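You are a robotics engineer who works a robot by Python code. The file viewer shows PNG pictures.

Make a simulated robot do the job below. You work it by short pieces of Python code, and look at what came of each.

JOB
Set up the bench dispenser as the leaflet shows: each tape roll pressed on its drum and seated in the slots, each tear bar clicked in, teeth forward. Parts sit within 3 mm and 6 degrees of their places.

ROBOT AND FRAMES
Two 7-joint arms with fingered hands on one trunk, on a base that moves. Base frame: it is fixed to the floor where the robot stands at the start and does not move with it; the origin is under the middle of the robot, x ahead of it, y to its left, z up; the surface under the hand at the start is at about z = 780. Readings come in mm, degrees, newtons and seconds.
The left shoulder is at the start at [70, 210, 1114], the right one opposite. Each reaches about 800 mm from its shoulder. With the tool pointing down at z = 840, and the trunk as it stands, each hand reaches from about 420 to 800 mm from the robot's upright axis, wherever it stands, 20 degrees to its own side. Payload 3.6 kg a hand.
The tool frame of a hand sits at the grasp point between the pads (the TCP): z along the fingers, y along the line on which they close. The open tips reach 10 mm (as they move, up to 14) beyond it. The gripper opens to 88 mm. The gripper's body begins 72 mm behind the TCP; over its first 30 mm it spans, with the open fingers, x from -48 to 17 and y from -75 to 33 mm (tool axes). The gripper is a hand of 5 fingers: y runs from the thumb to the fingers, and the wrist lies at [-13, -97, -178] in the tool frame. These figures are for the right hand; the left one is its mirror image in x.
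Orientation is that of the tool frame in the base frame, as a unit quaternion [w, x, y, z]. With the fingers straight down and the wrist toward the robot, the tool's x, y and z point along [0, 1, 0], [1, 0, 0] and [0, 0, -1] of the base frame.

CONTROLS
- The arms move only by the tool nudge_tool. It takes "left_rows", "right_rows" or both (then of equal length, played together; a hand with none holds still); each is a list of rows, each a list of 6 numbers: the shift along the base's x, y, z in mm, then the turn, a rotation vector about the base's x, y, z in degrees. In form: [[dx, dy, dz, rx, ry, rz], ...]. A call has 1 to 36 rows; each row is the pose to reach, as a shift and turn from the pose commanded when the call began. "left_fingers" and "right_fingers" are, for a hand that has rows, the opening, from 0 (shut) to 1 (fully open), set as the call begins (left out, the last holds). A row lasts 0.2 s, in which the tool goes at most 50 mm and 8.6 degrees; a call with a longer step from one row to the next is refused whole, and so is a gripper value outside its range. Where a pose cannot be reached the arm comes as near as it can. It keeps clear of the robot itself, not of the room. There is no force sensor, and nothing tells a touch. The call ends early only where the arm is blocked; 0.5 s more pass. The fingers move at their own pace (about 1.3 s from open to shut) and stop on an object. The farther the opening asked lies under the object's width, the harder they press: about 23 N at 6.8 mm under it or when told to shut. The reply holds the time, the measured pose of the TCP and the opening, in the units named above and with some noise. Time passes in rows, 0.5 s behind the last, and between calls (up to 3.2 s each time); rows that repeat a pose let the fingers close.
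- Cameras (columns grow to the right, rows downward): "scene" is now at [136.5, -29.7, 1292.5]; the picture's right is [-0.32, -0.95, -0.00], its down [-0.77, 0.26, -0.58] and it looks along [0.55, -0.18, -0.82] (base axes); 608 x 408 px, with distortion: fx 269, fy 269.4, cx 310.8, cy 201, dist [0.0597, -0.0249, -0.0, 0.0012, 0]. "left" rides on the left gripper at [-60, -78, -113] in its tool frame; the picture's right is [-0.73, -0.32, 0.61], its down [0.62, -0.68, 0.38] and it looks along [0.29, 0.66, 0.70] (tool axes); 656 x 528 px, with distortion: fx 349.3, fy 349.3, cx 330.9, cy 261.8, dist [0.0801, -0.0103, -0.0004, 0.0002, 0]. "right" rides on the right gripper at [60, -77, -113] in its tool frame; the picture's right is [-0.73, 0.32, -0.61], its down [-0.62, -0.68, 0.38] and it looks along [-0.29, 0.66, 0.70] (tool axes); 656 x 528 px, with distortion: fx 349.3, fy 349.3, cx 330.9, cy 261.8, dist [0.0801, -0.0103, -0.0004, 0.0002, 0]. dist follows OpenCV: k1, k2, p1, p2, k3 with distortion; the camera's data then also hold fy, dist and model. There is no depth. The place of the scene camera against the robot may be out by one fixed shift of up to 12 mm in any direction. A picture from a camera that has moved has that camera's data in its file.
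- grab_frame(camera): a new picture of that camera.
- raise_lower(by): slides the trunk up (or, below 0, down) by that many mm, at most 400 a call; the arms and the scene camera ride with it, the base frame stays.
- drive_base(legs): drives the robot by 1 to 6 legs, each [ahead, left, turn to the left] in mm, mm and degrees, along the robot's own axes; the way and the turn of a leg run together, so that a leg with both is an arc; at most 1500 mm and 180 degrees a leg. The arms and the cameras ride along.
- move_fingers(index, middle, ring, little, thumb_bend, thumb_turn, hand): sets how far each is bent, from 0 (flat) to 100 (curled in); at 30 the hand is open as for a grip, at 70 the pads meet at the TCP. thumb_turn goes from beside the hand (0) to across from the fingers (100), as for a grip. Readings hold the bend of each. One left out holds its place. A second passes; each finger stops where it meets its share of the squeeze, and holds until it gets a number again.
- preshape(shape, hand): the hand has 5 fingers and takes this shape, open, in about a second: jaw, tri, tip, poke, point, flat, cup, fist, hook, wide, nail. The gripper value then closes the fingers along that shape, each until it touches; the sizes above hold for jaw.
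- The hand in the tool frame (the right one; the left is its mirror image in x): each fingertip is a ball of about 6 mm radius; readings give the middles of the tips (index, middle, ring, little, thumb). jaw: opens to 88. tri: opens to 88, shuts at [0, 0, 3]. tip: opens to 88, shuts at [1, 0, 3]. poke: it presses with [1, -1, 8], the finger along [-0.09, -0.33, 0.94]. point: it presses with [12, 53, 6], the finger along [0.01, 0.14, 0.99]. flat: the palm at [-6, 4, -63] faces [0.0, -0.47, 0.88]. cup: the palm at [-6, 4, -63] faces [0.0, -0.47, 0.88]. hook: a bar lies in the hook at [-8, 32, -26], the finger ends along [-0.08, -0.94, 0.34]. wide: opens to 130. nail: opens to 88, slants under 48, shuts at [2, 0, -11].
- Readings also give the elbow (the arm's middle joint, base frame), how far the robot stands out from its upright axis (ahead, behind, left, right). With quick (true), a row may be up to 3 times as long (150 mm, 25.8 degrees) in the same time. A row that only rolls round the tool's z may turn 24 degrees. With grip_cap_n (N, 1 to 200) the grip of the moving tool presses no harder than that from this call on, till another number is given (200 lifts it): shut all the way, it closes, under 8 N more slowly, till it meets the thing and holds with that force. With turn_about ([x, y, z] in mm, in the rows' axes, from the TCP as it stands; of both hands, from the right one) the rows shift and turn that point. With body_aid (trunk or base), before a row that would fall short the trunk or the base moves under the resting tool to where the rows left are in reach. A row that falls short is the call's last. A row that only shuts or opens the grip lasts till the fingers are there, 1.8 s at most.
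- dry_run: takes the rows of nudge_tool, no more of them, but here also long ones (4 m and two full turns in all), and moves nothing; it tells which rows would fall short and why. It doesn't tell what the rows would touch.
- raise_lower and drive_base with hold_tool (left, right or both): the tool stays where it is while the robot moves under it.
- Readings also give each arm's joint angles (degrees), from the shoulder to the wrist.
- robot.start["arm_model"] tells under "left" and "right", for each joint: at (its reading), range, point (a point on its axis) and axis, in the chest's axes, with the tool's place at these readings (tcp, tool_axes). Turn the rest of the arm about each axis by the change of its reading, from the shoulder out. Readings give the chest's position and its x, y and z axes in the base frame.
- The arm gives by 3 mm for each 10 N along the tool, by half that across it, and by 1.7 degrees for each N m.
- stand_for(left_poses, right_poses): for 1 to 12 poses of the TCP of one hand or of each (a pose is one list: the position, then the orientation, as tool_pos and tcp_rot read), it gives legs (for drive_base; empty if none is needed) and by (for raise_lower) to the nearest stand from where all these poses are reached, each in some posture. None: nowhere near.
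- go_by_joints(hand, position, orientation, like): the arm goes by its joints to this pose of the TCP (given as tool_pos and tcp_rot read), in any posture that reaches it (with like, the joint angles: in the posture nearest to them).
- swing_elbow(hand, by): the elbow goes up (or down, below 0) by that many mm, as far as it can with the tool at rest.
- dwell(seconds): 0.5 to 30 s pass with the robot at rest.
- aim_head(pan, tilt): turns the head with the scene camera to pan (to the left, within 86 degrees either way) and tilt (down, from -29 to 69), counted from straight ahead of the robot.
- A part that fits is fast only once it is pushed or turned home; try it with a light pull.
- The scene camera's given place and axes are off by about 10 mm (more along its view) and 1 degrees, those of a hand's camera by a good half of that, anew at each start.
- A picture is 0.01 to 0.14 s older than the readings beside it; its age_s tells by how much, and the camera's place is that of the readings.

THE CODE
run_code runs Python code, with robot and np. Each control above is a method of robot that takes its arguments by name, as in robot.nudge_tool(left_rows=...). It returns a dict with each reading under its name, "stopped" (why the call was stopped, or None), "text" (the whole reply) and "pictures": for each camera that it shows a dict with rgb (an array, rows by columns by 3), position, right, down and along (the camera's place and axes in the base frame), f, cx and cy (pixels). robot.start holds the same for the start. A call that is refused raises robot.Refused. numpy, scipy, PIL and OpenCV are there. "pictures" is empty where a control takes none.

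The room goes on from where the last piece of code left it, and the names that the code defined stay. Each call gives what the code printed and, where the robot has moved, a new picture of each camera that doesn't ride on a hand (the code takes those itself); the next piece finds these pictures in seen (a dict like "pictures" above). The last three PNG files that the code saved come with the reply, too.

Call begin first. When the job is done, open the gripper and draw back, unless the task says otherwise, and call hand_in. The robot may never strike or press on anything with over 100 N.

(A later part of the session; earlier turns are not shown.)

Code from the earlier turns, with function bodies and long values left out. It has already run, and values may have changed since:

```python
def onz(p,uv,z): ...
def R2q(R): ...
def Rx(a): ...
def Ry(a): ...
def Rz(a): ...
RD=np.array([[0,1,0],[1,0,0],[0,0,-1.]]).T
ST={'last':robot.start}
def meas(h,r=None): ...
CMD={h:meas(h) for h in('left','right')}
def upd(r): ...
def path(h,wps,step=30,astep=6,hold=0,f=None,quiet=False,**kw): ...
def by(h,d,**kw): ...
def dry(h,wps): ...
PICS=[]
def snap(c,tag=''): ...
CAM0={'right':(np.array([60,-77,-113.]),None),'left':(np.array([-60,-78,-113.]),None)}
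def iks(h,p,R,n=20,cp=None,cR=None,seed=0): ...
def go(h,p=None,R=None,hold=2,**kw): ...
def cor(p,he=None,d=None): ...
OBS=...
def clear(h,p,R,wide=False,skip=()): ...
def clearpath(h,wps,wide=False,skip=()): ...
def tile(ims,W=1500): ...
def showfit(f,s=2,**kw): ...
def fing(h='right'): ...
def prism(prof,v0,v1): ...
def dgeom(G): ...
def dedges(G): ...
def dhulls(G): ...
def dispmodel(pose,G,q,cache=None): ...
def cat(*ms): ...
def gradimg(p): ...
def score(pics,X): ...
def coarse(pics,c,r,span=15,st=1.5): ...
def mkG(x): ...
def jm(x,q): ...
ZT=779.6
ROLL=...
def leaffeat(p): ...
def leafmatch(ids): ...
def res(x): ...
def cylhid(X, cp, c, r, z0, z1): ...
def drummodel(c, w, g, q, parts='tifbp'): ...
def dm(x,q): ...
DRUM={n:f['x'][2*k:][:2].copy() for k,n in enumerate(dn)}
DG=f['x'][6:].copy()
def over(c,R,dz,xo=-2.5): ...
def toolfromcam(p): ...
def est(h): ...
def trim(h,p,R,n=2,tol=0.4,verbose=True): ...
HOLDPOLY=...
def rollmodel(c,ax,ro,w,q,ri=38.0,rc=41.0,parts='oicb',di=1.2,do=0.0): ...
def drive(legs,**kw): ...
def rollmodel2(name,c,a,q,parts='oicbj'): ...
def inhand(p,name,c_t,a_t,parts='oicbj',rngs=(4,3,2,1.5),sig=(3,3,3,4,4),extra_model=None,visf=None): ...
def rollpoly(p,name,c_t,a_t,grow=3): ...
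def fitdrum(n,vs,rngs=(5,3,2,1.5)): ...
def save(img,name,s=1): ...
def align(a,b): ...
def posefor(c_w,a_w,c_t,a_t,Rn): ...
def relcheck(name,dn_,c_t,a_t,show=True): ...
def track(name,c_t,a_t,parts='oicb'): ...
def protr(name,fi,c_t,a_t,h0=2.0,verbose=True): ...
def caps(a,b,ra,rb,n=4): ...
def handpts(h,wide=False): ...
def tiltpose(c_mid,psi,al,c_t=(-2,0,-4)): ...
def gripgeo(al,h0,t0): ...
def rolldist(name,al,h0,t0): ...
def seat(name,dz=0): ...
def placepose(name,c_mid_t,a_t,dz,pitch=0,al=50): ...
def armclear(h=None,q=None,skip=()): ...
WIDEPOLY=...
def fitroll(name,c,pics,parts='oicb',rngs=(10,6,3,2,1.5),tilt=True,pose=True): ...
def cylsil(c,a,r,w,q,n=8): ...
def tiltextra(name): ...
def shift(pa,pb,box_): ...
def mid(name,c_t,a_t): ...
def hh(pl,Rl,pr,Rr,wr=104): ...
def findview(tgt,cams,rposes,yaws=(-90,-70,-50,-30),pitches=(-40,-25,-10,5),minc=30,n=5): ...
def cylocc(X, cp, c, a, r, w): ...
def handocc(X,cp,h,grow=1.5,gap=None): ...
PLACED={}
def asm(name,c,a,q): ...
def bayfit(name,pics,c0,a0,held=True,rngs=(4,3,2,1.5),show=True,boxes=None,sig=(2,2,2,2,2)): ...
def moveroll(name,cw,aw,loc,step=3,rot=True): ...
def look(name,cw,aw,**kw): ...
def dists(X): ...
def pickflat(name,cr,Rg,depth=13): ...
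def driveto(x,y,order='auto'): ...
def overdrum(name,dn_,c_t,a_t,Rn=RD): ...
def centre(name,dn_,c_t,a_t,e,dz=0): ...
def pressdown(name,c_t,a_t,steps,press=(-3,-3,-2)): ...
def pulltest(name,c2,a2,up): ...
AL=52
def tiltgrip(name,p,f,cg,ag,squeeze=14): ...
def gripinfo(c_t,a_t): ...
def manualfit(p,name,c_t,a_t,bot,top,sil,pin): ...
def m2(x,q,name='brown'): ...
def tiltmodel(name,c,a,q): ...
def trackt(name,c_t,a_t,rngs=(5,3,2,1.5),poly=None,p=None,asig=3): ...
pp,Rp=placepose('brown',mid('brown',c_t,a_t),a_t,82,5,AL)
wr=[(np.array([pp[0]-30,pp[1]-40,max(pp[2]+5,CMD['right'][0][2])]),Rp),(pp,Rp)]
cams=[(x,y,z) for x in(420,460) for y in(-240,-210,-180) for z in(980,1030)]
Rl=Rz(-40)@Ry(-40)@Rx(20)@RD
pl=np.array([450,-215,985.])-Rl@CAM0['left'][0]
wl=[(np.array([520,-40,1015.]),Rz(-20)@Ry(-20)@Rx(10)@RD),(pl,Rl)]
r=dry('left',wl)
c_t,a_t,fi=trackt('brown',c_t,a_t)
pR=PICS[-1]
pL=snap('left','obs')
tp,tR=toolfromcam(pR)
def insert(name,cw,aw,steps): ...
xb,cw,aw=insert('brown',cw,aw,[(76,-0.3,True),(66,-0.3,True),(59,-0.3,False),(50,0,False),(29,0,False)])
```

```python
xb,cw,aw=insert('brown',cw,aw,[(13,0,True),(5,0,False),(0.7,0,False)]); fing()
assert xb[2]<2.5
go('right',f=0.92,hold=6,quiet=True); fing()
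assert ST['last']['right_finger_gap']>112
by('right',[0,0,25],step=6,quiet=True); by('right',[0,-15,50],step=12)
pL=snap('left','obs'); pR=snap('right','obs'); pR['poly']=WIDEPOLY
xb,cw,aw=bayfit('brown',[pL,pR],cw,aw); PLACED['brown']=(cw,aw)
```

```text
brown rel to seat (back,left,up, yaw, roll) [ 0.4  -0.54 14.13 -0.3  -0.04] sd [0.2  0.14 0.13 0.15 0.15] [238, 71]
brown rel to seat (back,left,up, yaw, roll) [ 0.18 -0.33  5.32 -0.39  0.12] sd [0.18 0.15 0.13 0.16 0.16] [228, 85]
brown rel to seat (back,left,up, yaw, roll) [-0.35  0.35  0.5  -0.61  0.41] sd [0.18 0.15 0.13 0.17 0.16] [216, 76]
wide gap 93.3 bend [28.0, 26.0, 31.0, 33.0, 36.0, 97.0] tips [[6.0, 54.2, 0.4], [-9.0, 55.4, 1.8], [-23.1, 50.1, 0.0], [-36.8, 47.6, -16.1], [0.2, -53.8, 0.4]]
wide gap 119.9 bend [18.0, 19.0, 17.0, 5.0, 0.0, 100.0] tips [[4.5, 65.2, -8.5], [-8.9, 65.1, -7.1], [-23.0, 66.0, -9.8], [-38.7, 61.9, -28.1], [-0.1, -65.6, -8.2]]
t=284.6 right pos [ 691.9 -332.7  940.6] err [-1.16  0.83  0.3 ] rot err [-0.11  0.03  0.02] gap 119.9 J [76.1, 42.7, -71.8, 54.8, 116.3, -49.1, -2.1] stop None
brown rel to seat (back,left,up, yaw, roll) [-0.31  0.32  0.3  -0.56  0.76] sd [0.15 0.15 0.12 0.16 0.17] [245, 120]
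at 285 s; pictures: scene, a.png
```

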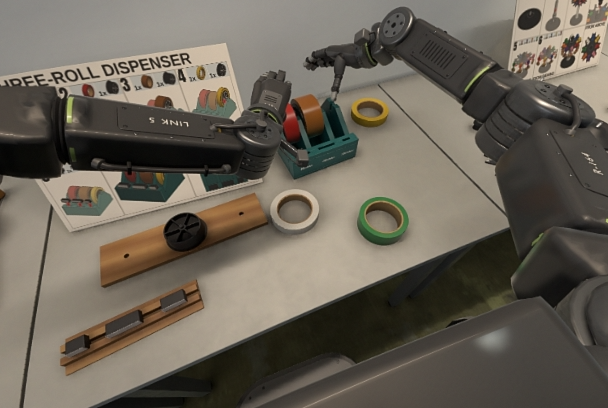

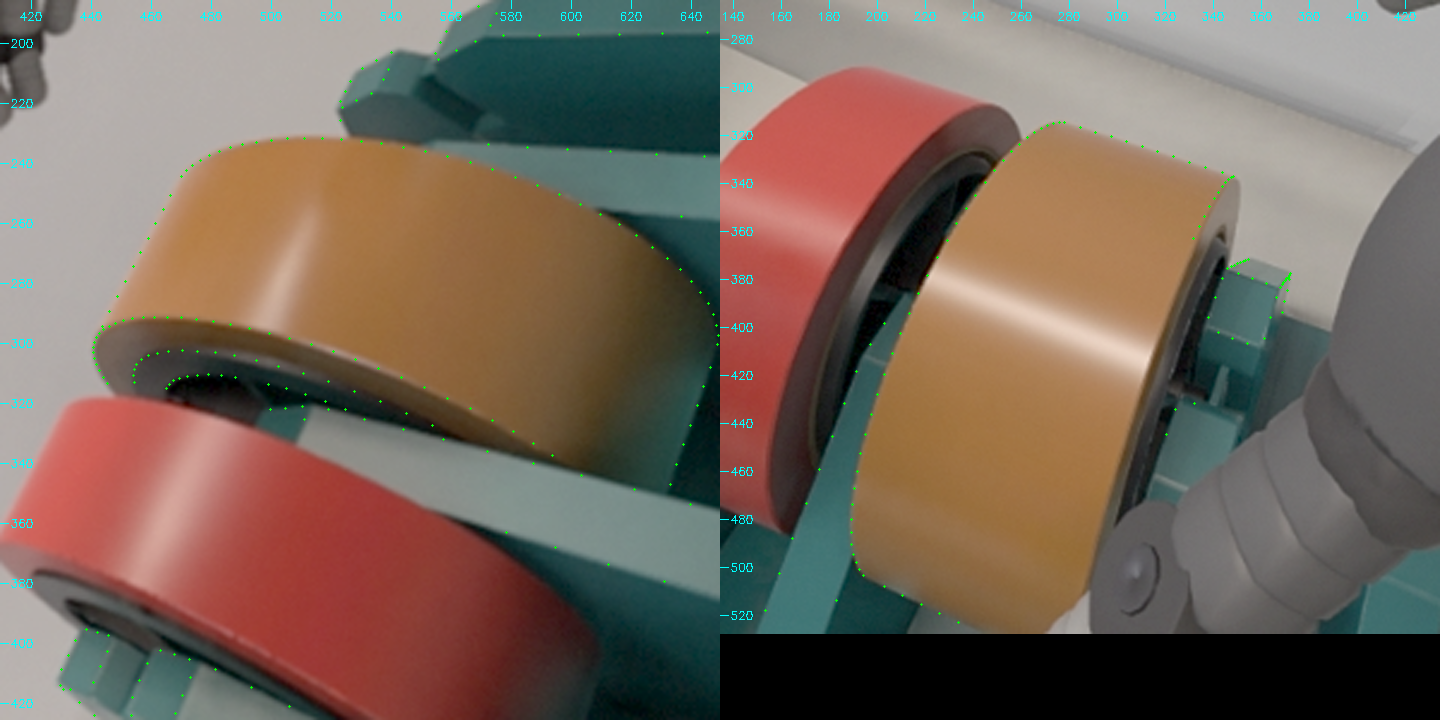

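```python
wl=[(np.array([520,-40,1015.]),Rz(-20)@Ry(-20)@Rx(10)@RD),(np.array([470,140,1030.]),RD)]
print(clearpath('left',wl)); path('left',wl,step=40,astep=8)
print(onz(PICS[0],[(411,298),(553,237),(340,356),(245,385)],0), onz(PICS[0],[(340,356),(245,385)],250))
cr=np.array([*ROLL['yellow']['c'],ZT+24])
for yw in(0,-20):
    Rg=Rz(yw)@RD; print(robot.stand_for(right_poses=[[float(v) for v in [*over(cr,Rg,dz),*R2q(Rg)]] for dz in(-13,100)])['text'],clear('right',over(cr,Rg,-13),Rg,True))
    for b in((0,-95),(0,-200),(10,-270)):
        o=iks('right',over(cr,Rg,-13),Rg,n=16,cp=np.array([b[0],b[1],1120.]),cR=np.eye(3)); print(yw,b,[(round(x[0]),x[1].round().tolist()) for x in o if x[1][2]<0 and x[1][4]>0][:1])
```

```text
('leaf', (63.3, 14), 2)
t=287.1 left pos [ 468.2  139.2 1029.5] err [-1.8 -0.8 -0.5] rot err [-0.08 -0.4   0.08] gap 88.0 J [130.3, 66.4, -116.6, 129.1, 75.1, -70.8, 65.4] stop None
[[  331.78  -585.11     0.  ]
 [  379.42 -1443.07     0.  ]
 [  220.94  -184.75     0.  ]
 [  251.11   204.01     0.  ]] [[ 204.61 -154.76  250.  ]
 [ 228.94  158.8   250.  ]]
legs: [[150.0, -75.0, 0.0]]
by: 0.0 [('yellow', (6.8, 8)), ('table', (11.6, 7))]
0 (0, -95) []
0 (0, -200) [(2, [84.0, 18.0, -145.0, 24.0, 150.0, -28.0, -9.0])]
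0 (10, -270) [(1, [92.0, 17.0, -146.0, 43.0, 122.0, -22.0, 23.0])]
legs: [[150.0, 0.0, 0.0]]
by: 0.0 [('yellow', (6.8, 8)), ('table', (11.6, 7))]
-20 (0, -95) []
-20 (0, -200) [(3, [86.0, 17.0, -144.0, 29.0, 116.0, -31.0, 39.0])]
-20 (10, -270) [(6, [91.0, 15.0, -141.0, 43.0, 94.0, -33.0, 63.0])]
at 287 s; pictures: scene
```

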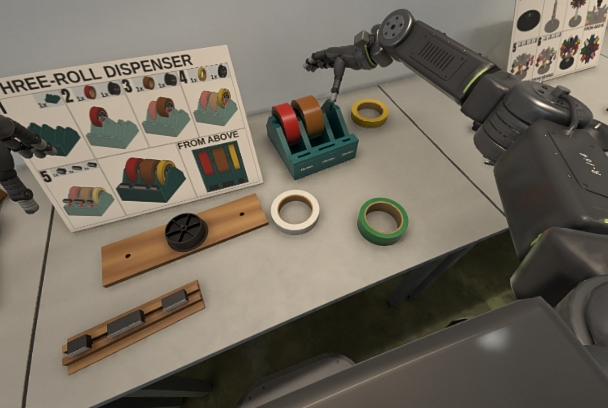

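```python
by('right',[-20,-20,20],step=15,quiet=True); driveto(15,-275)
Rg=Rz(-8)@RD; w=[(over(cr,Rg,110),Rg),(over(cr,Rg,40),Rg)]
print(clearpath('right',w,True)); r=dry('right',w+[(over(cr,Rg,-13),Rg)]); assert 'every row' in r['text']
path('right',w,f=1.0,hold=2); print(armclear())
p=snap('right','over yellow'); p['poly']=WIDEPOLY; f=fitroll('yellow',cr,[p],'oicbj',rngs=(5,3,2,1.5),pose=False)
save(showfit(f,s=2.5,pad=50)[0],'a.png')
```

```text
base [  2.7 -92.7  -0.2] -> [  12.2 -271.6   -0.2] None
('yellow', (45.4, 7), 15)
every row is in reach
right fingertips at the last pose, as now bent (base frame): [[794.0, -521.0, 799.0], [793.0, -535.0, 798.0], [792.0, -549.0, 801.0], [786.0, -564.0, 819.0], [664.0, -508.0, 799.0]]
t=294.5 right pos [ 729.7 -516.8  844.3] err [-0.05  0.32  0.7 ] rot err [-0.08  0.09  0.3 ] gap 129.8 J [83.1, 29.9, -97.2, 55.2, 65.1, -48.6, 45.4] stop None
('disp', 98)
x [ 729.51 -520.19  804.66   -0.09   -0.16] 
sd [0.03 0.04 0.1  0.1  0.1 ] 
 [(261, 0.1)]
at 294 s; pictures: scene, a.png
```

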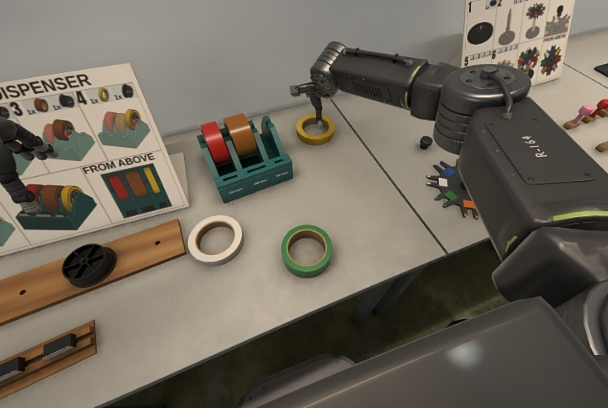

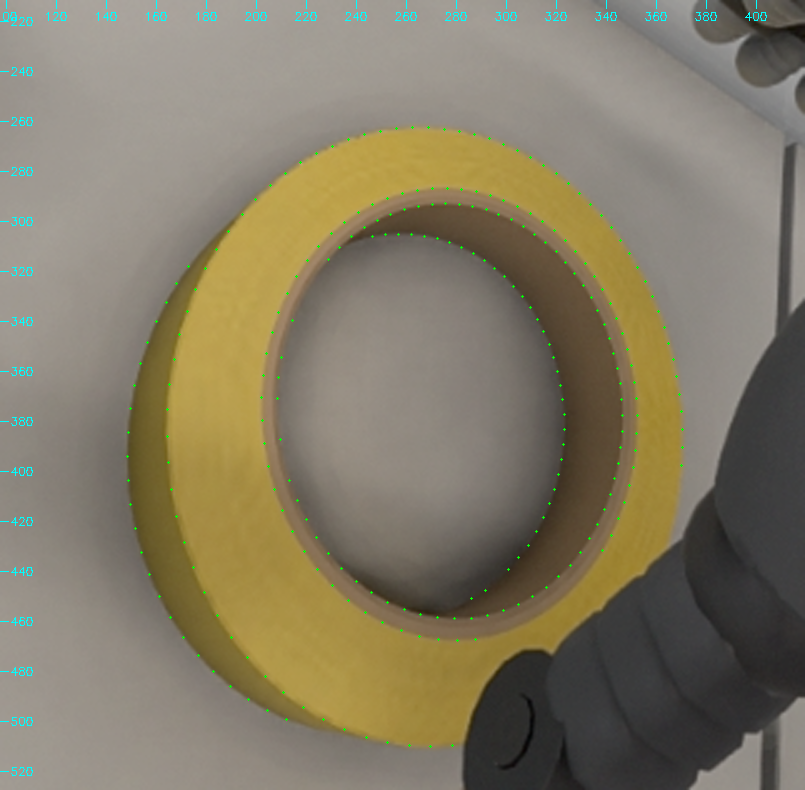

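```python
def pickflat(name,cr,Rg,depth=13):
    tg=over(cr,Rg,-depth); off=(meas('right')[0]+est('right')[0])/2-CMD['right'][0]
    go('right',tg-0.7*off,Rg,step=12); D=2*ROLL[name]['ro']
    go('right',f=(D-12)/130,hold=6,quiet=True); fing()
    assert ST['last']['right_finger_gap']<D
    by('right',[0,0,15],step=5,quiet=True); by('right',[0,0,85],step=15); fing()
    p=snap('right',name+' lifted'); p['poly']=HOLDPOLY
    return inhand(p,name,[-2.5,0,-11],[0,0,-1],rngs=(8,5,3,2,1.5))
c_t,a_t,fi=pickflat('yellow',np.array([729.5,-519.9,804]),Rg,14)
OBS.pop('yellow')
save(showfit(fi,s=2.5,pad=50)[0],'a.png')
```

```text
t=296.3 right pos [ 728.5 -516.8  789.9] err [-1.4   0.8   1.03] rot err [-0.08  0.09  0.3 ] gap 129.8 J [78.7, 26.7, -100.3, 49.1, 65.1, -42.0, 46.1] stop None
wide gap 107.6 bend [23.0, 24.0, 25.0, 24.0, 0.0, 100.0] tips [[4.8, 60.0, -4.8], [-8.7, 59.6, -3.2], [-23.0, 57.3, -3.7], [-36.0, 52.3, -18.3], [0.9, -59.1, -4.2]]
t=301.9 right pos [ 728.8 -517.3  888.4] err [-1.1   0.3  -0.47] rot err [0.09 0.08 0.3 ] gap 105.4 J [87.5, 31.6, -96.1, 58.4, 66.9, -53.4, 44.3] stop None
wide gap 105.4 bend [25.0, 25.0, 27.0, 24.0, 0.0, 99.0] tips [[5.3, 58.2, -3.1], [-8.9, 58.8, -1.0], [-23.3, 55.7, -1.9], [-36.0, 52.3, -18.3], [0.2, -60.6, -4.0]]
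in hand c [ -3.67  -0.36 -11.73] axis [0.0106, 0.0038, -0.9999] sd [0.04 0.08 0.14 0.12 0.1 ] world c [ 727.73 -519.91  901.66] world axis [0.0077, 0.0113, 0.9999] n 153
at 302 s; pictures: scene, a.png
```

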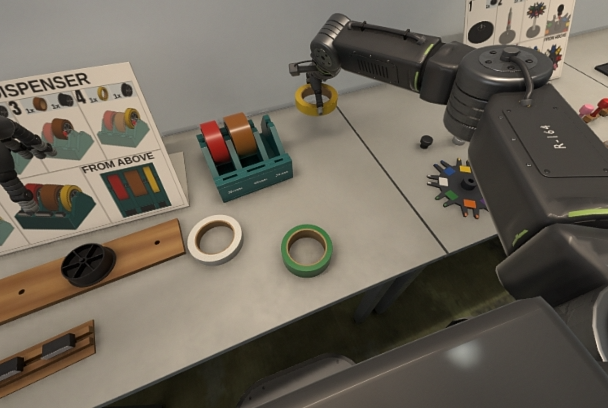

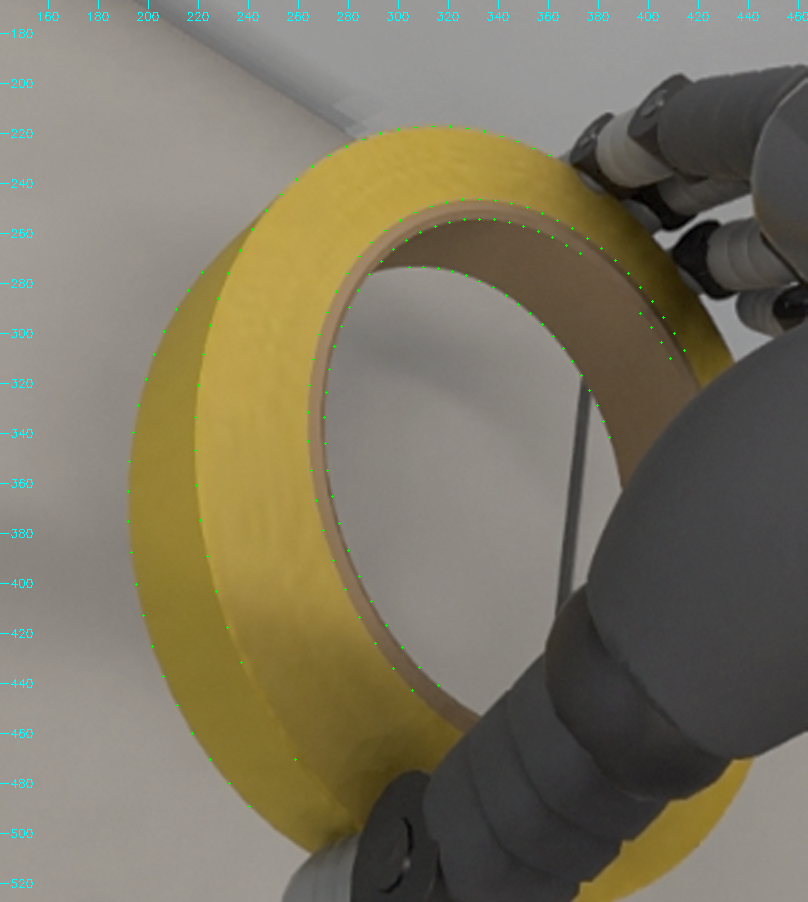

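```python
go('right',[590,-530,915],RD,step=25,hold=0); driveto(-185,215)
print(CMD['right'][0])
d=DRUM['d24']; w=[(np.array([d[0]-20,d[1]-85,885]),Rz(20)@RD)]; print(clearpath('right',w,True)); go('right',*w[0])
p=snap('right','d24 view'); p['poly']=HOLDPOLY+[rollpoly(p,'yellow',c_t,a_t)]
c=coarse([p],[*d,792+27],34,span=9,st=1)[1]; print(c); DRUM['d24']=np.array(c[:2])
f=fitdrum('d24',[p],rngs=(4,3,2,1.5))
save(tile(showfit(f,s=4,gamma=0.55)+[p['rgb']],1400),'a.png')
```

```text
t=303.6 right pos [ 589.6 -533.2  915.1] err [-0.4 -3.2  0.1] rot err [-0.08  0.24 -0.32] gap 105.4 J [92.9, 58.5, -98.8, 104.3, 60.0, -59.5, 55.6] stop None
base [  12.2 -271.5   -0.2] -> [-184.7  198.4   -0.7] None
[390.65 -66.95 914.95]
('d24', (69.5, 0), 5)
t=309.5 right pos [456.9 -46.4 887.1] err [ 0.13 -0.59  2.1 ] rot err [ 0.09 -0.07 -0.21] gap 104.3 J [87.7, 47.7, -96.7, 81.7, 78.2, -45.7, 18.8] stop None
(np.float64(478.7741060915429), np.float64(37.18741985489598), np.float64(819.0))
x [477.57  36.64 794.62] 
sd [0.7  0.72 0.81] 
 [(64, 0.76)]
at 309 s; pictures: scene, a.png
```

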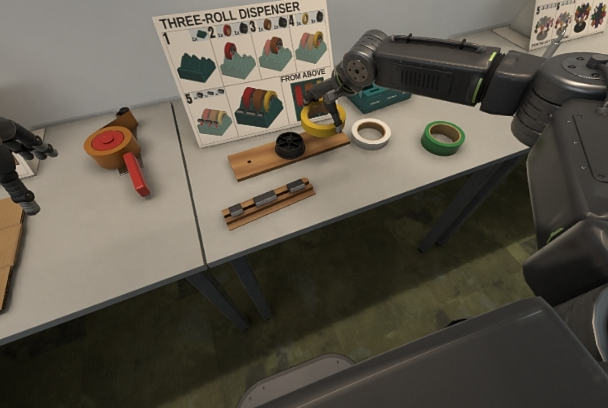

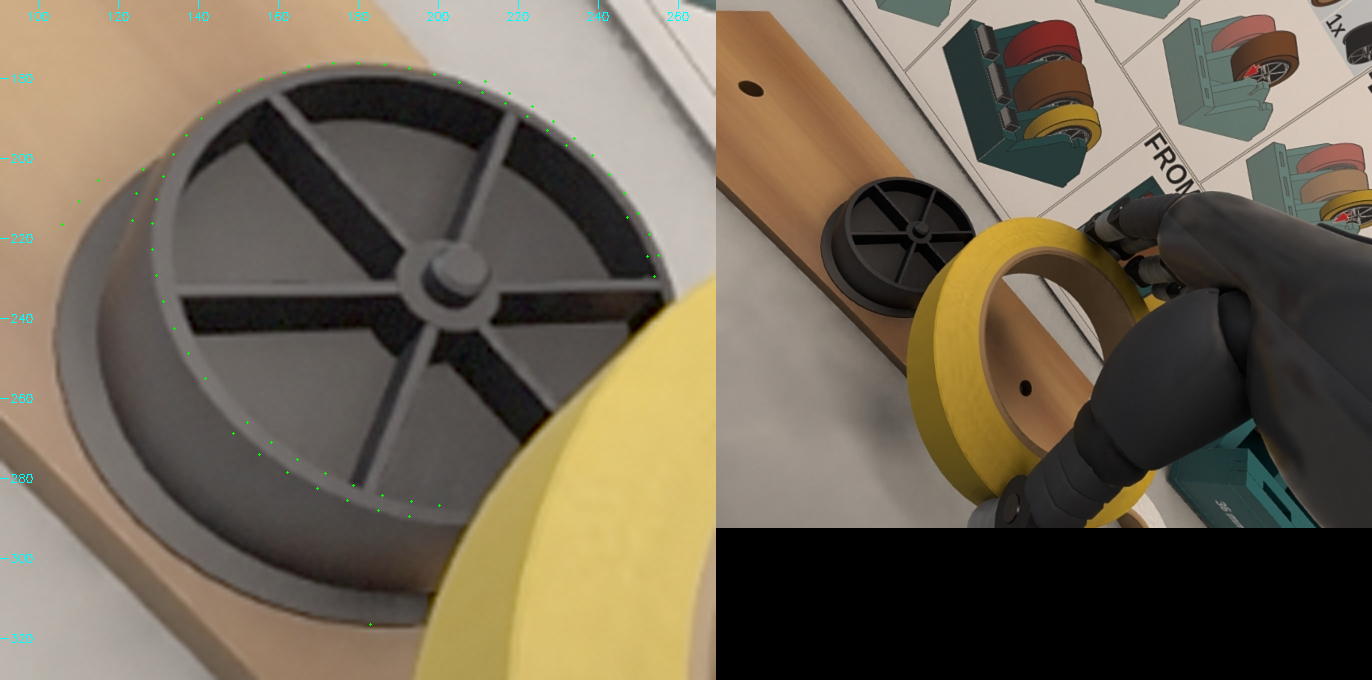

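```python
pin=onz(cor(p),(206,227),DG[0]+24+DG[1]+DG[2])[0]; print(pin); DRUM['d24']=pin[:2]
f=fitdrum('d24',[p],rngs=(3,2,1.5)); DRUM['d24']=f['x'][:2].copy(); OBS['d24']=(tuple(DRUM['d24']),42,826)
c_t,a_t,fi=inhand(p|{'poly':HOLDPOLY},'yellow',c_t,a_t)
tg,Rt=posefor([*DRUM['d24'],792+24+3+12+24],[0,0,1],c_t,a_t,RD)
wp=[(tg+[0,0,15],Rt),(tg,Rt)]; r=dry('right',wp+[(tg-[0,0,50],Rt)]); assert 'every row' in r['text']
path('right',wp,hold=2,step=20)
c_t,a_t,e=relcheck('yellow','d24',c_t,a_t)
c_t,a_t,e=centre('yellow','d24',c_t,a_t,e,-3)
if np.linalg.norm(e)>0.8: c_t,a_t,e=centre('yellow','d24',c_t,a_t,e,0)
```

```text
[479.76  35.77 824.95]
x [479.95  35.51 792.15] 
sd [0.66 0.7  0.72] 
 [(89, 0.12)]
in hand c [ -3.16  -0.22 -11.36] axis [0.0096, 0.0085, -0.9999] sd [0.04 0.08 0.15 0.12 0.1 ] world c [456.63 -48.59 898.66] world axis [0.004, 0.013, 0.9999] n 149
every row is in reach
right fingertips at the last pose, as now bent (base frame): [[539.0, 44.0, 797.0], [539.0, 29.0, 795.0], [536.0, 15.0, 796.0], [533.0, 2.0, 813.0], [421.0, 39.0, 797.0]]
t=311.4 right pos [480.2  40.4 845.5] err [-0.07  1.62  1.83] rot err [0.02 0.08 0.16] gap 104.3 J [86.0, 31.6, -101.9, 76.9, 57.1, -51.6, 60.3] stop None
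in hand c [ -3.16  -0.29 -11.24] axis [0.0124, 0.0087, -0.9999] sd [0.04 0.07 0.14 0.12 0.1 ] world c [479.54  36.58 855.31] world axis [0.0018, 0.0016, 1.0] n 157
x [480.05  34.28 791.78] 
sd [0.29 0.21 0.35] 
 [(34, 0.17)]
roll bottom centre [479.49  36.54 831.31] minus drum [-0.56  2.25]
in hand c [ -3.17  -0.27 -11.21] axis [0.0123, 0.0087, -0.9999] sd [0.04 0.07 0.13 0.12 0.1 ] world c [480.79  34.54 852.69] world axis [0.0039, 0.0013, 1.0] n 158
x [479.67  35.58 791.88] 
sd [0.32 0.24 0.37] 
 [(32, 0.17)]
roll bottom centre [480.7   34.51 828.69] minus drum [ 1.03 -1.07]
in hand c [ -3.17  -0.27 -11.2 ] axis [0.0129, 0.0086, -0.9999] sd [0.04 0.07 0.14 0.12 0.1 ] world c [477.88  34.3  853.74] world axis [-0.0072, -0.0031, 1.0] n 158
x [479.9   34.66 792.09] 
sd [0.31 0.23 0.36] 
 [(32, 0.15)]
roll bottom centre [478.05  34.38 829.74] minus drum [-1.85 -0.29]
at 313 s; pictures: scene, a.png
```

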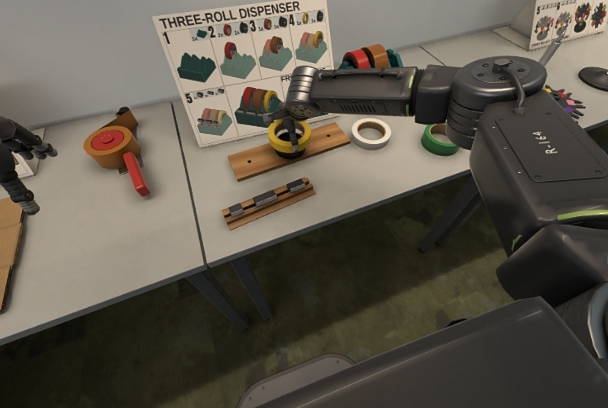

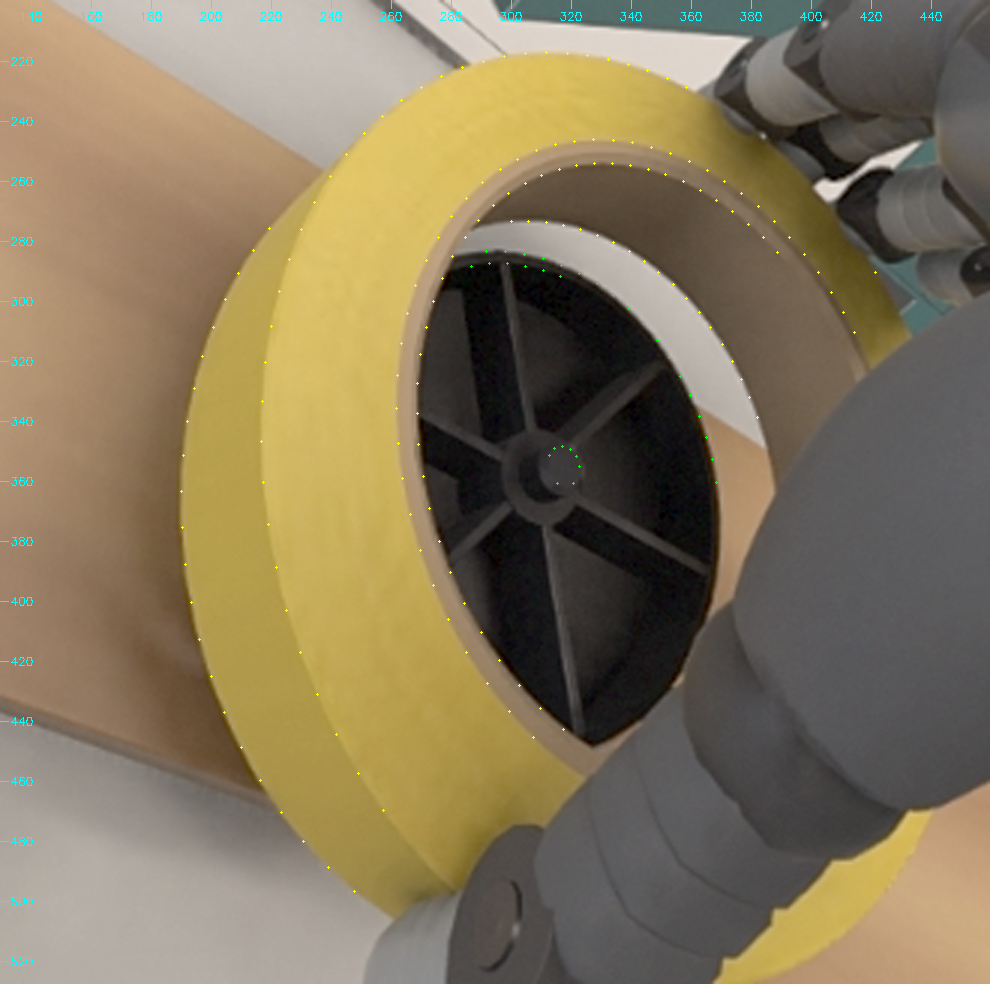

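```python
by('right',[1.2,0.5,-6],step=2,quiet=True); c_t,a_t,e=relcheck('yellow','d24',c_t,a_t)
assert np.linalg.norm(e)<2
by('right',[-0.5*e[0],-0.5*e[1],-8],step=2,quiet=True); c2,a2,fi=track('yellow',c_t,a_t)
ztop=(toolfromcam(PICS[-1])[0]+toolfromcam(PICS[-1])[1]@c2)[2]; print(ztop)
c2,a2,fi=pressdown('yellow',c_t,a_t,(-12,-(ztop-12-818))); fing()
```

```text
in hand c [ -3.33  -0.33 -11.25] axis [0.0146, 0.0076, -0.9999] sd [0.04 0.08 0.14 0.11 0.1 ] world c [479.71  35.36 846.17] world axis [-0.0085, -0.0037, 1.0] n 161
x [479.17  34.75 792.03] 
sd [0.31 0.21 0.34] 
 [(34, 0.18)]
roll bottom centre [479.91  35.45 822.17] minus drum [0.74 0.7 ]
in hand c [ -3.32  -0.37 -11.29] axis [0.0145, 0.0087, -0.9999] sd [0.04 0.08 0.15 0.13 0.12] world c [479.85  35.19 839.02] world axis [-0.0089, -0.0007, 1.0] n 143
   tool-cmd [-0.16  0.96  1.11]
839.018314484127
in hand c [ -3.32  -0.36 -11.24] axis [0.0168, 0.0087, -0.9998] sd [0.04 0.08 0.15 0.14 0.12] world c [479.55  34.56 824.96] world axis [-0.0084, 0.0004, 1.0] n 142
   tool-cmd [-0.47  0.35 -0.9 ]
in hand c [ -3.3   -0.27 -11.29] axis [0.0139, 0.0107, -0.9998] sd [0.04 0.08 0.17 0.15 0.13] world c [480.59  34.64 817.59] world axis [-0.0017, -0.0016, 1.0] n 139
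   tool-cmd [0.42 0.4  0.69]
   rim stands out [ 1.63  0.29 -0.21] 79
in hand c [ -3.57  -0.3  -11.7 ] axis [0.0137, 0.0126, -0.9998] sd [0.04 0.08 0.17 0.15 0.13] world c [480.67  34.27 817.8 ] world axis [0.0001, -0.0003, 1.0] n 139
   tool-cmd [0.54 0.29 3.5 ]
   rim stands out [ 1.7   0.22 -0.21] 74
   reading-cmd [ 0.94 -0.12  3.74]
in hand c [ -3.71  -0.15 -11.95] axis [0.0139, 0.0134, -0.9998] sd [0.04 0.08 0.16 0.15 0.13] world c [480.78  34.4  817.82] world axis [-0.0001, -0.0002, 1.0] n 137
   tool-cmd [0.52 0.56 6.26]
   rim stands out [ 1.78  0.18 -0.17] 77
   reading-cmd [0.84 0.08 6.44]
in hand c [ -3.67  -0.35 -11.98] axis [0.0137, 0.0128, -0.9998] sd [0.04 0.08 0.17 0.15 0.13] world c [480.71  34.38 817.73] world axis [-0.0006, -0.0004, 1.0] n 139
   tool-cmd [0.65 0.51 8.16]
   rim stands out [ 1.73  0.18 -0.17] 83
   reading-cmd [ 1.04 -0.02  8.44]
wide gap 104.4 bend [25.0, 25.0, 27.0, 24.0, 0.0, 99.0] tips [[4.6, 57.9, -3.6], [-8.9, 58.8, -1.0], [-23.7, 54.6, -1.9], [-36.0, 52.3, -18.3], [0.2, -61.7, -4.2]]
at 321 s; pictures: scene, a.png
```

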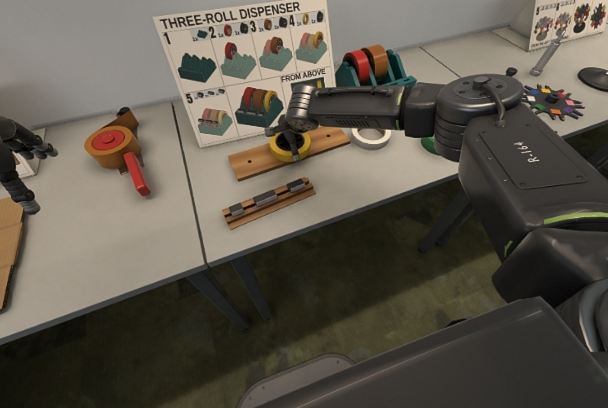

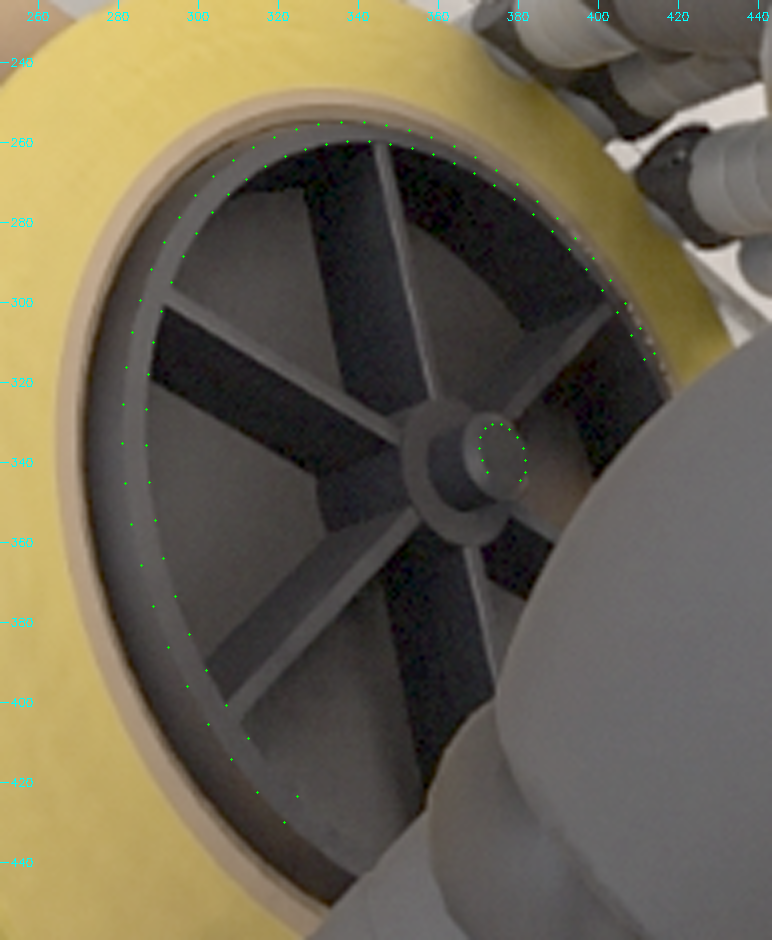

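```python
h_,c2,a2=pulltest('yellow',c2,a2,8.5)
assert h_>1.2
go('right',f=1.0,hold=5,quiet=True); fing()
by('right',[0,0,55],step=12)
p=snap('right','yellow on drum'); p['poly']=WIDEPOLY; f=fitroll('yellow',[480.5,34.5,817.7],[p],'ocb',rngs=(5,3,2,1.5),pose=False)
DRUM['d24']=f['x'][:2].copy(); OBS['d24']=(tuple(DRUM['d24']),55,818); cm=np.array([*DRUM['d24'],818-12])
for al in(42,46,50):
  for h0,t0 in((1,7),):
    d,h=rolldist('yellow',al,h0,t0); c,a,t=gripgeo(al,h0,t0)
    print(al,h0,t0,'index',d[:5].round(1),'mid',d[7:11].round(1),'thumb',d[28:35].round(1),[clear('right',*placepose('yellow',c+2*(-t),a,0,pt,al),108)[0] for pt in(0,5,10)])
    print('     ',[(psi,clear('right',*tiltpose(cm,psi,al,c),True,skip=('d24',))) for psi in(30,45,60)])
```

```text
in hand c [ -3.21  -0.2  -11.21] axis [0.0124, 0.0093, -0.9999] sd [0.04 0.08 0.17 0.17 0.13] world c [480.64  32.31 818.31] world axis [-0.0056, -0.0031, 1.0] n 137
   tool-cmd [ 0.43 -2.03  1.  ]
in hand c [ -3.59  -0.82 -10.68] axis [0.0069, 0.0059, -1.0] sd [0.04 0.07 0.15 0.15 0.12] world c [480.24  33.79 820.86] world axis [-0.0074, -0.0081, 0.9999] n 143
   tool-cmd [ 0.63 -0.18 -0.91]
   rim stands out [ 1.66  0.24 -0.22] 82
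in hand c [ -3.43  -0.38 -10.99] axis [0.0146, 0.0099, -0.9998] sd [0.04 0.08 0.16 0.15 0.13] world c [480.78  34.29 817.34] world axis [-0.0048, -0.0013, 1.0] n 139
   tool-cmd [0.74 0.18 0.75]
wide gap 129.1 bend [13.0, 15.0, 12.0, 0.0, 0.0, 100.0] tips [[5.4, 71.2, -11.6], [-9.2, 70.1, -11.9], [-22.8, 70.7, -13.8], [-38.2, 63.8, -31.4], [-0.1, -71.1, -13.2]]
t=329.5 right pos [482.4  36.1 861.9] err [ 1.84 -1.62  1.24] rot err [ 0.17 -0.08  0.16] gap 129.1 J [85.5, 32.6, -99.2, 77.6, 56.7, -52.8, 58.9] stop None
x [481.66  35.33 817.72   0.03  -0.04] 
sd [0.04 0.05 0.13 0.13 0.14] 
 [(157, 0.11)]
42 1 7 index [0.9 0.6 0.2 4.1 9. ] mid [-0.5 -0.5  4.3 10.7] thumb [ 0.2 -0.4  0.4  1.   5.1  9.9  7.9] [('disp', (3.8, 21)), ('disp', (6.5, 21)), ('disp', (3.8, 29))]
      [(30, [('board', (16.9, 0)), ('rack', (18.4, 53))]), (45, [('board', (11.3, 0)), ('rack', (18.4, 53))]), (60, [('board', (11.2, 0)), ('rack', (18.4, 53))])]
46 1 7 index [0.8 0.8 0.2 3.2 7.2] mid [-0.5 -0.6  3.6  9.5] thumb [ 0.2 -0.3  0.3 -0.   3.4  7.7  5.7] [('disp', (5.1, 21)), ('disp', (7.1, 28)), ('disp', (4.2, 29))]
      [(30, [('rack', (9.3, 53)), ('board', (16.3, 0))]), (45, [('rack', (9.3, 53)), ('board', (10.6, 0))]), (60, [('rack', (9.5, 53)), ('board', (10.4, 0))])]
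50 1 7 index [0.8 1.  0.5 2.6 5.6] mid [-0.4 -0.6  3.   8.3] thumb [ 0.2 -0.1  0.4 -0.9  1.7  5.4  3.4] [('disp', (6.7, 21)), ('disp', (7.3, 28)), ('disp', (4.7, 29))]
      [(30, [('rack', (-0.0, 53)), ('board', (15.7, 0))]), (45, [('rack', (-0.0, 53)), ('board', (9.8, 0))]), (60, [('rack', (0.7, 53)), ('board', (9.7, 0))])]
at 329 s; pictures: scene, a.png
```

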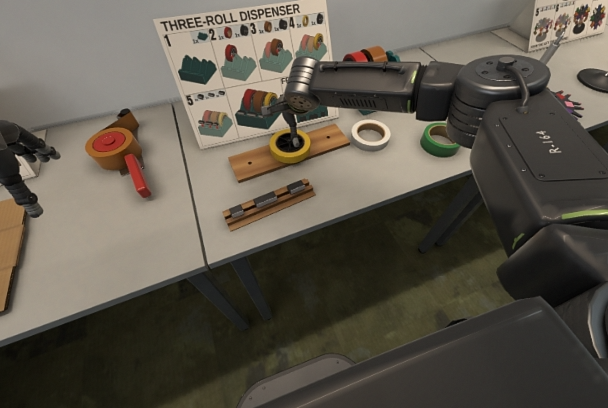

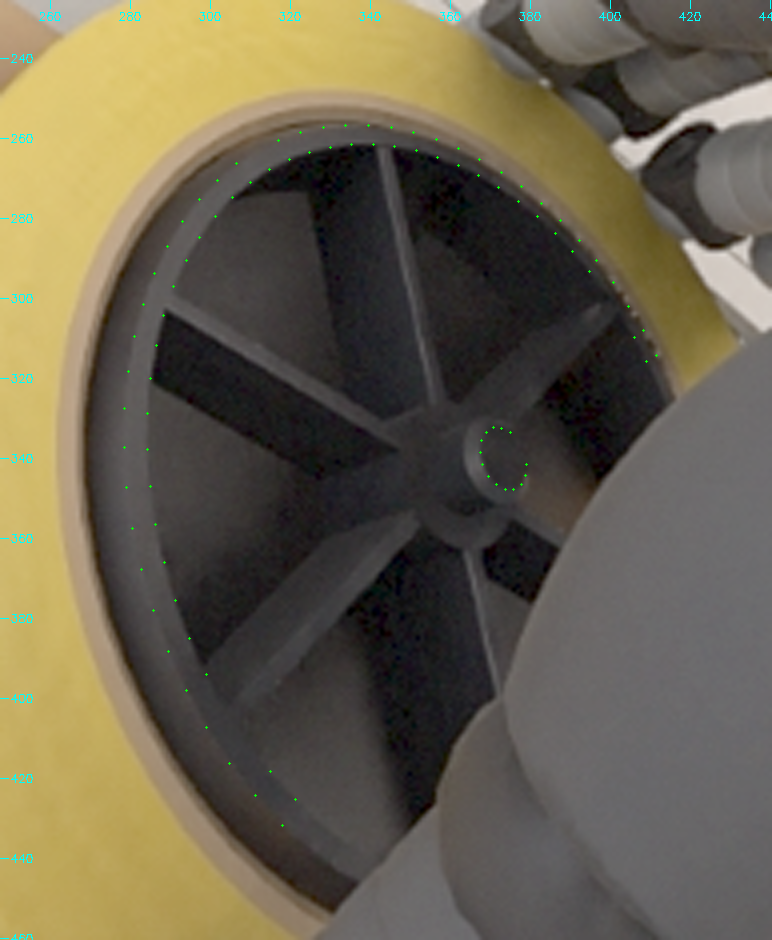

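```python
AL=42; cg,ag,tg_=gripgeo(AL,0.5,4.5)
pg,Rg=tiltpose(cm,38,AL,cg)
w=[(CMD['right'][0]+[0,0,20],CMD['right'][1]),(pg+[-10,0,75],Rz(38)@Rx(-10)@RD),(pg+[0,0,65],Rg),(pg+[0,0,35],Rg)]
print(clearpath('right',w,True),clear('right',pg,Rg,True)); r=dry('right',w+[(pg,Rg)]); assert 'every row' in r['text']
path('right',w,f=1.0,hold=2); print(armclear())
p=snap('right','tilt over'); p['poly']=WIDEPOLY; f=fitroll('yellow',cm+[0,0,12],[p],'ocb',pose=False)
tp,tR=toolfromcam(p); d=(f['x'][:3]-[0,0,12+0.5])-(tp+tR@cg); print('move',d); cw=f['x'][:3].copy()
by('right',d,step=8)
tp,tR=est('right'); c_t,a_t,fi1=trackt('yellow',tR.T@(cw-tp),tR.T@[0,0,1],poly=WIDEPOLY,asig=0.2); print('wanted',cg+12*ag)
save(tile(showfit(f,s=2.5,pad=50)+showfit(fi1,s=2.5,pad=50),1900),'a.png')
```

```text
('d24', (24.5, 0), 21) [('d24', (5.3, 2)), ('board', (13.4, 0))]
every row is in reach
right fingertips at the last pose, as now bent (base frame): [[528.0, 91.0, 810.0], [535.0, 82.0, 819.0], [540.0, 75.0, 830.0], [535.0, 71.0, 853.0], [418.0, 1.0, 814.0]]
t=333.8 right pos [480.8  37.5 840.1] err [ 1.55 -0.9   0.76] rot err [0.06 0.31 0.27] gap 129.1 J [84.2, 30.0, -108.1, 85.9, 26.6, -53.7, 34.8] stop None
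('rack', 107)
x [481.26  34.85 819.45  -0.1    0.06] 
sd [0.08 0.06 0.06 0.06 0.07] 
 [(183, 0.28)]
move [ -0.87  -0.47 -35.9 ]
t=335.3 right pos [479.3  38.1 805.3] err [0.91 0.16 1.85] rot err [-0.13  0.4   0.2 ] gap 129.1 J [80.9, 28.3, -109.5, 82.3, 23.1, -51.5, 37.7] stop None
in hand c [-12.1   -0.14  -6.78] axis [-0.67, -0.007, -0.742] world c [481.33  35.16 818.82] world axis [0.001, -0.005, 1.0] n 116
wanted [-12.04   0.    -7.54]
at 335 s; pictures: scene, a.png
```

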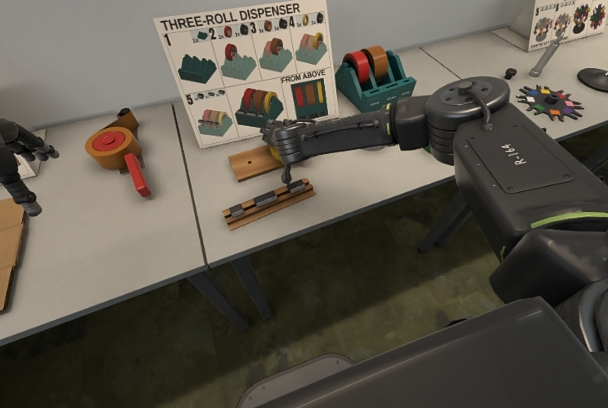

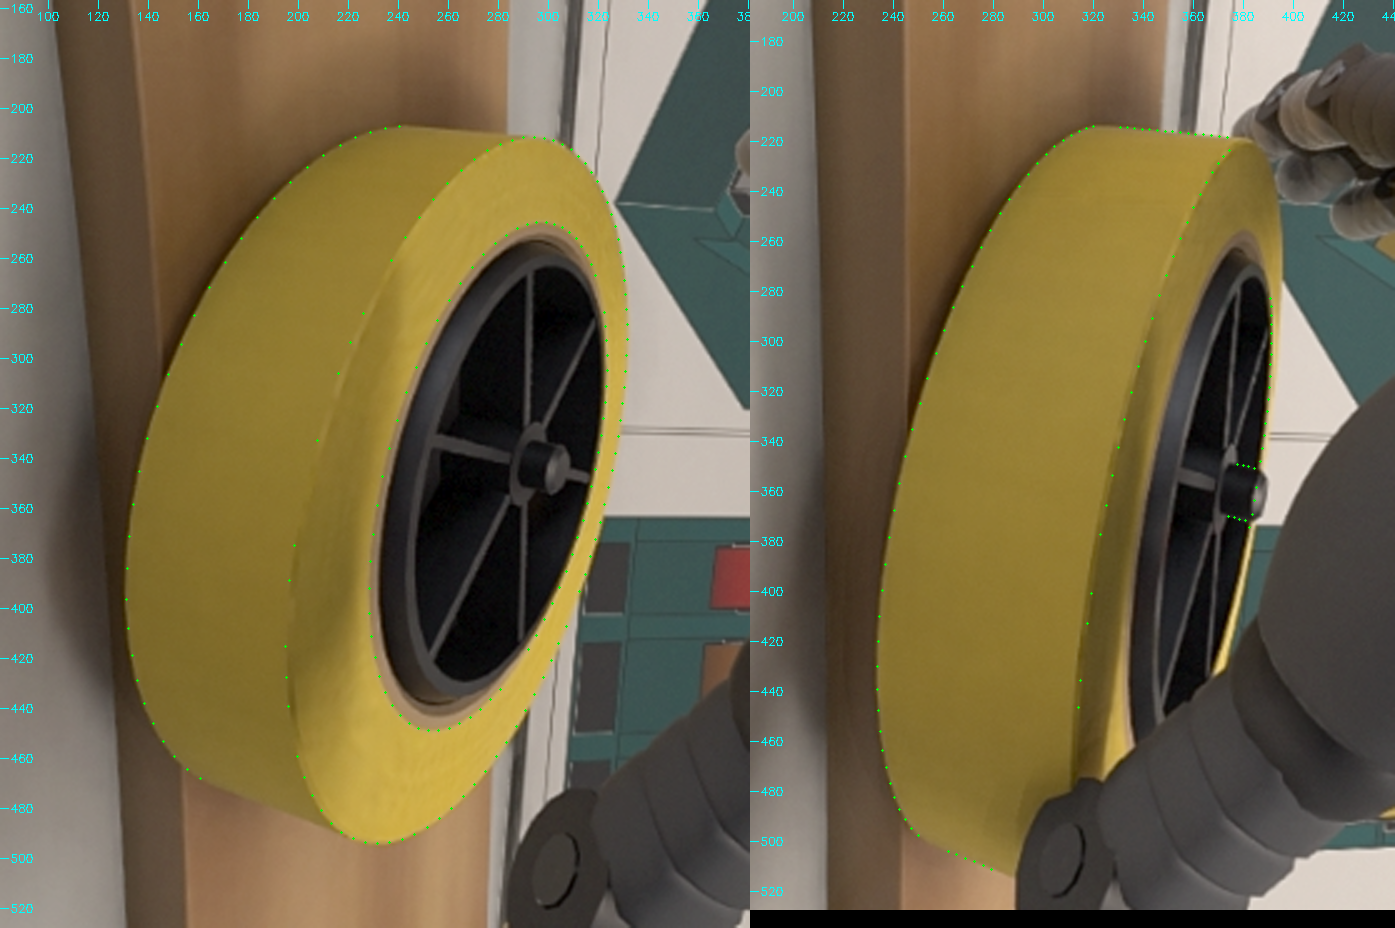

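```python
go('right',f=0.725,hold=6,quiet=True); fing(); upd(robot.dwell(seconds=1.5)); fing()
c_t,a_t,fi=trackt('yellow',c_t,a_t,rngs=(8,5,3,2,1.5)); gripinfo(c_t,a_t)
assert ST['last']['right_finger_gap']<110
by('right',[0,0,5],step=1,quiet=True); c_t,a_t,fi=trackt('yellow',c_t,a_t); gripinfo(c_t,a_t); fing()
by('right',[0,0,8],step=2,quiet=True); c_t,a_t,fi=trackt('yellow',c_t,a_t); gripinfo(c_t,a_t); fing(); pa=PICS[-1]
upd(robot.dwell(seconds=3)); c_t,a_t,fi=trackt('yellow',c_t,a_t); gripinfo(c_t,a_t); fing(); print(shift(pa,PICS[-1],(335,335,375,390)))
save(showfit(fi,s=2.5,pad=50,gamma=0.6)[0],'a.png')
```

```text
wide gap 95.5 bend [22.0, 26.0, 32.0, 35.0, 0.0, 98.0] tips [[5.4, 58.9, -1.7], [-9.4, 56.2, 1.5], [-22.2, 48.0, 0.4], [-36.1, 44.9, -13.4], [-2.2, -59.1, -3.6]]
wide gap 95.0 bend [21.0, 26.0, 32.0, 35.0, 0.0, 97.0] tips [[5.4, 58.9, -1.7], [-9.1, 54.5, 2.2], [-22.2, 48.0, 0.4], [-36.1, 44.9, -13.4], [-2.2, -58.7, -4.1]]
in hand c [-15.46  -3.26  -1.68] axis [-0.668, 0.011, -0.744] world c [483.01  30.09 818.63] world axis [-0.001, 0.0, 1.0] n 91
   tips under face [ 13.23   6.5   -3.52 -23.04   7.66] off diameter [15.55  2.15 -6.4  -7.53 11.49]
in hand c [-14.77  -3.38  -0.89] axis [-0.678, 0.02, -0.734] world c [482.76  27.64 819.41] world axis [0.027, -0.0, 1.0] n 95
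   tips under face [ 11.16   5.59  -5.25 -24.63   7.1 ] off diameter [16.83  3.23 -5.27 -7.18 11.19]
wide gap 95.0 bend [22.0, 26.0, 32.0, 35.0, 0.0, 97.0] tips [[6.0, 58.1, -3.2], [-7.8, 55.6, 1.9], [-21.5, 48.6, -0.4], [-36.1, 44.9, -13.4], [-2.5, -59.5, -4.1]]
in hand c [-14.58  -3.29  -0.81] axis [-0.675, 0.027, -0.738] world c [481.28  26.87 828.06] world axis [0.028, 0.008, 1.0] n 94
   tips under face [ 11.58   5.    -6.32 -25.1    7.21] off diameter [17.7   3.18 -6.47 -7.38 11.14]
wide gap 95.0 bend [22.0, 26.0, 32.0, 35.0, 0.0, 97.0] tips [[7.4, 57.5, -3.0], [-7.8, 55.6, 1.9], [-22.7, 47.7, -0.1], [-36.1, 44.9, -13.4], [-2.5, -58.9, -4.1]]
in hand c [-14.56  -3.32  -0.84] axis [-0.675, 0.027, -0.737] world c [481.22  26.77 828.08] world axis [0.029, 0.008, 1.0] n 94
   tips under face [ 12.47   5.02  -6.3  -25.08   7.22] off diameter [15.92  3.14 -6.5  -7.4  11.1 ]
wide gap 95.0 bend [22.0, 26.0, 32.0, 35.0, 0.0, 97.0] tips [[6.7, 57.8, -1.2], [-7.8, 55.6, 1.9], [-22.7, 47.7, -0.1], [-36.1, 44.9, -13.4], [-2.5, -58.9, -4.1]]
[0.01 0.01]
at 346 s; pictures: scene, a.png
```

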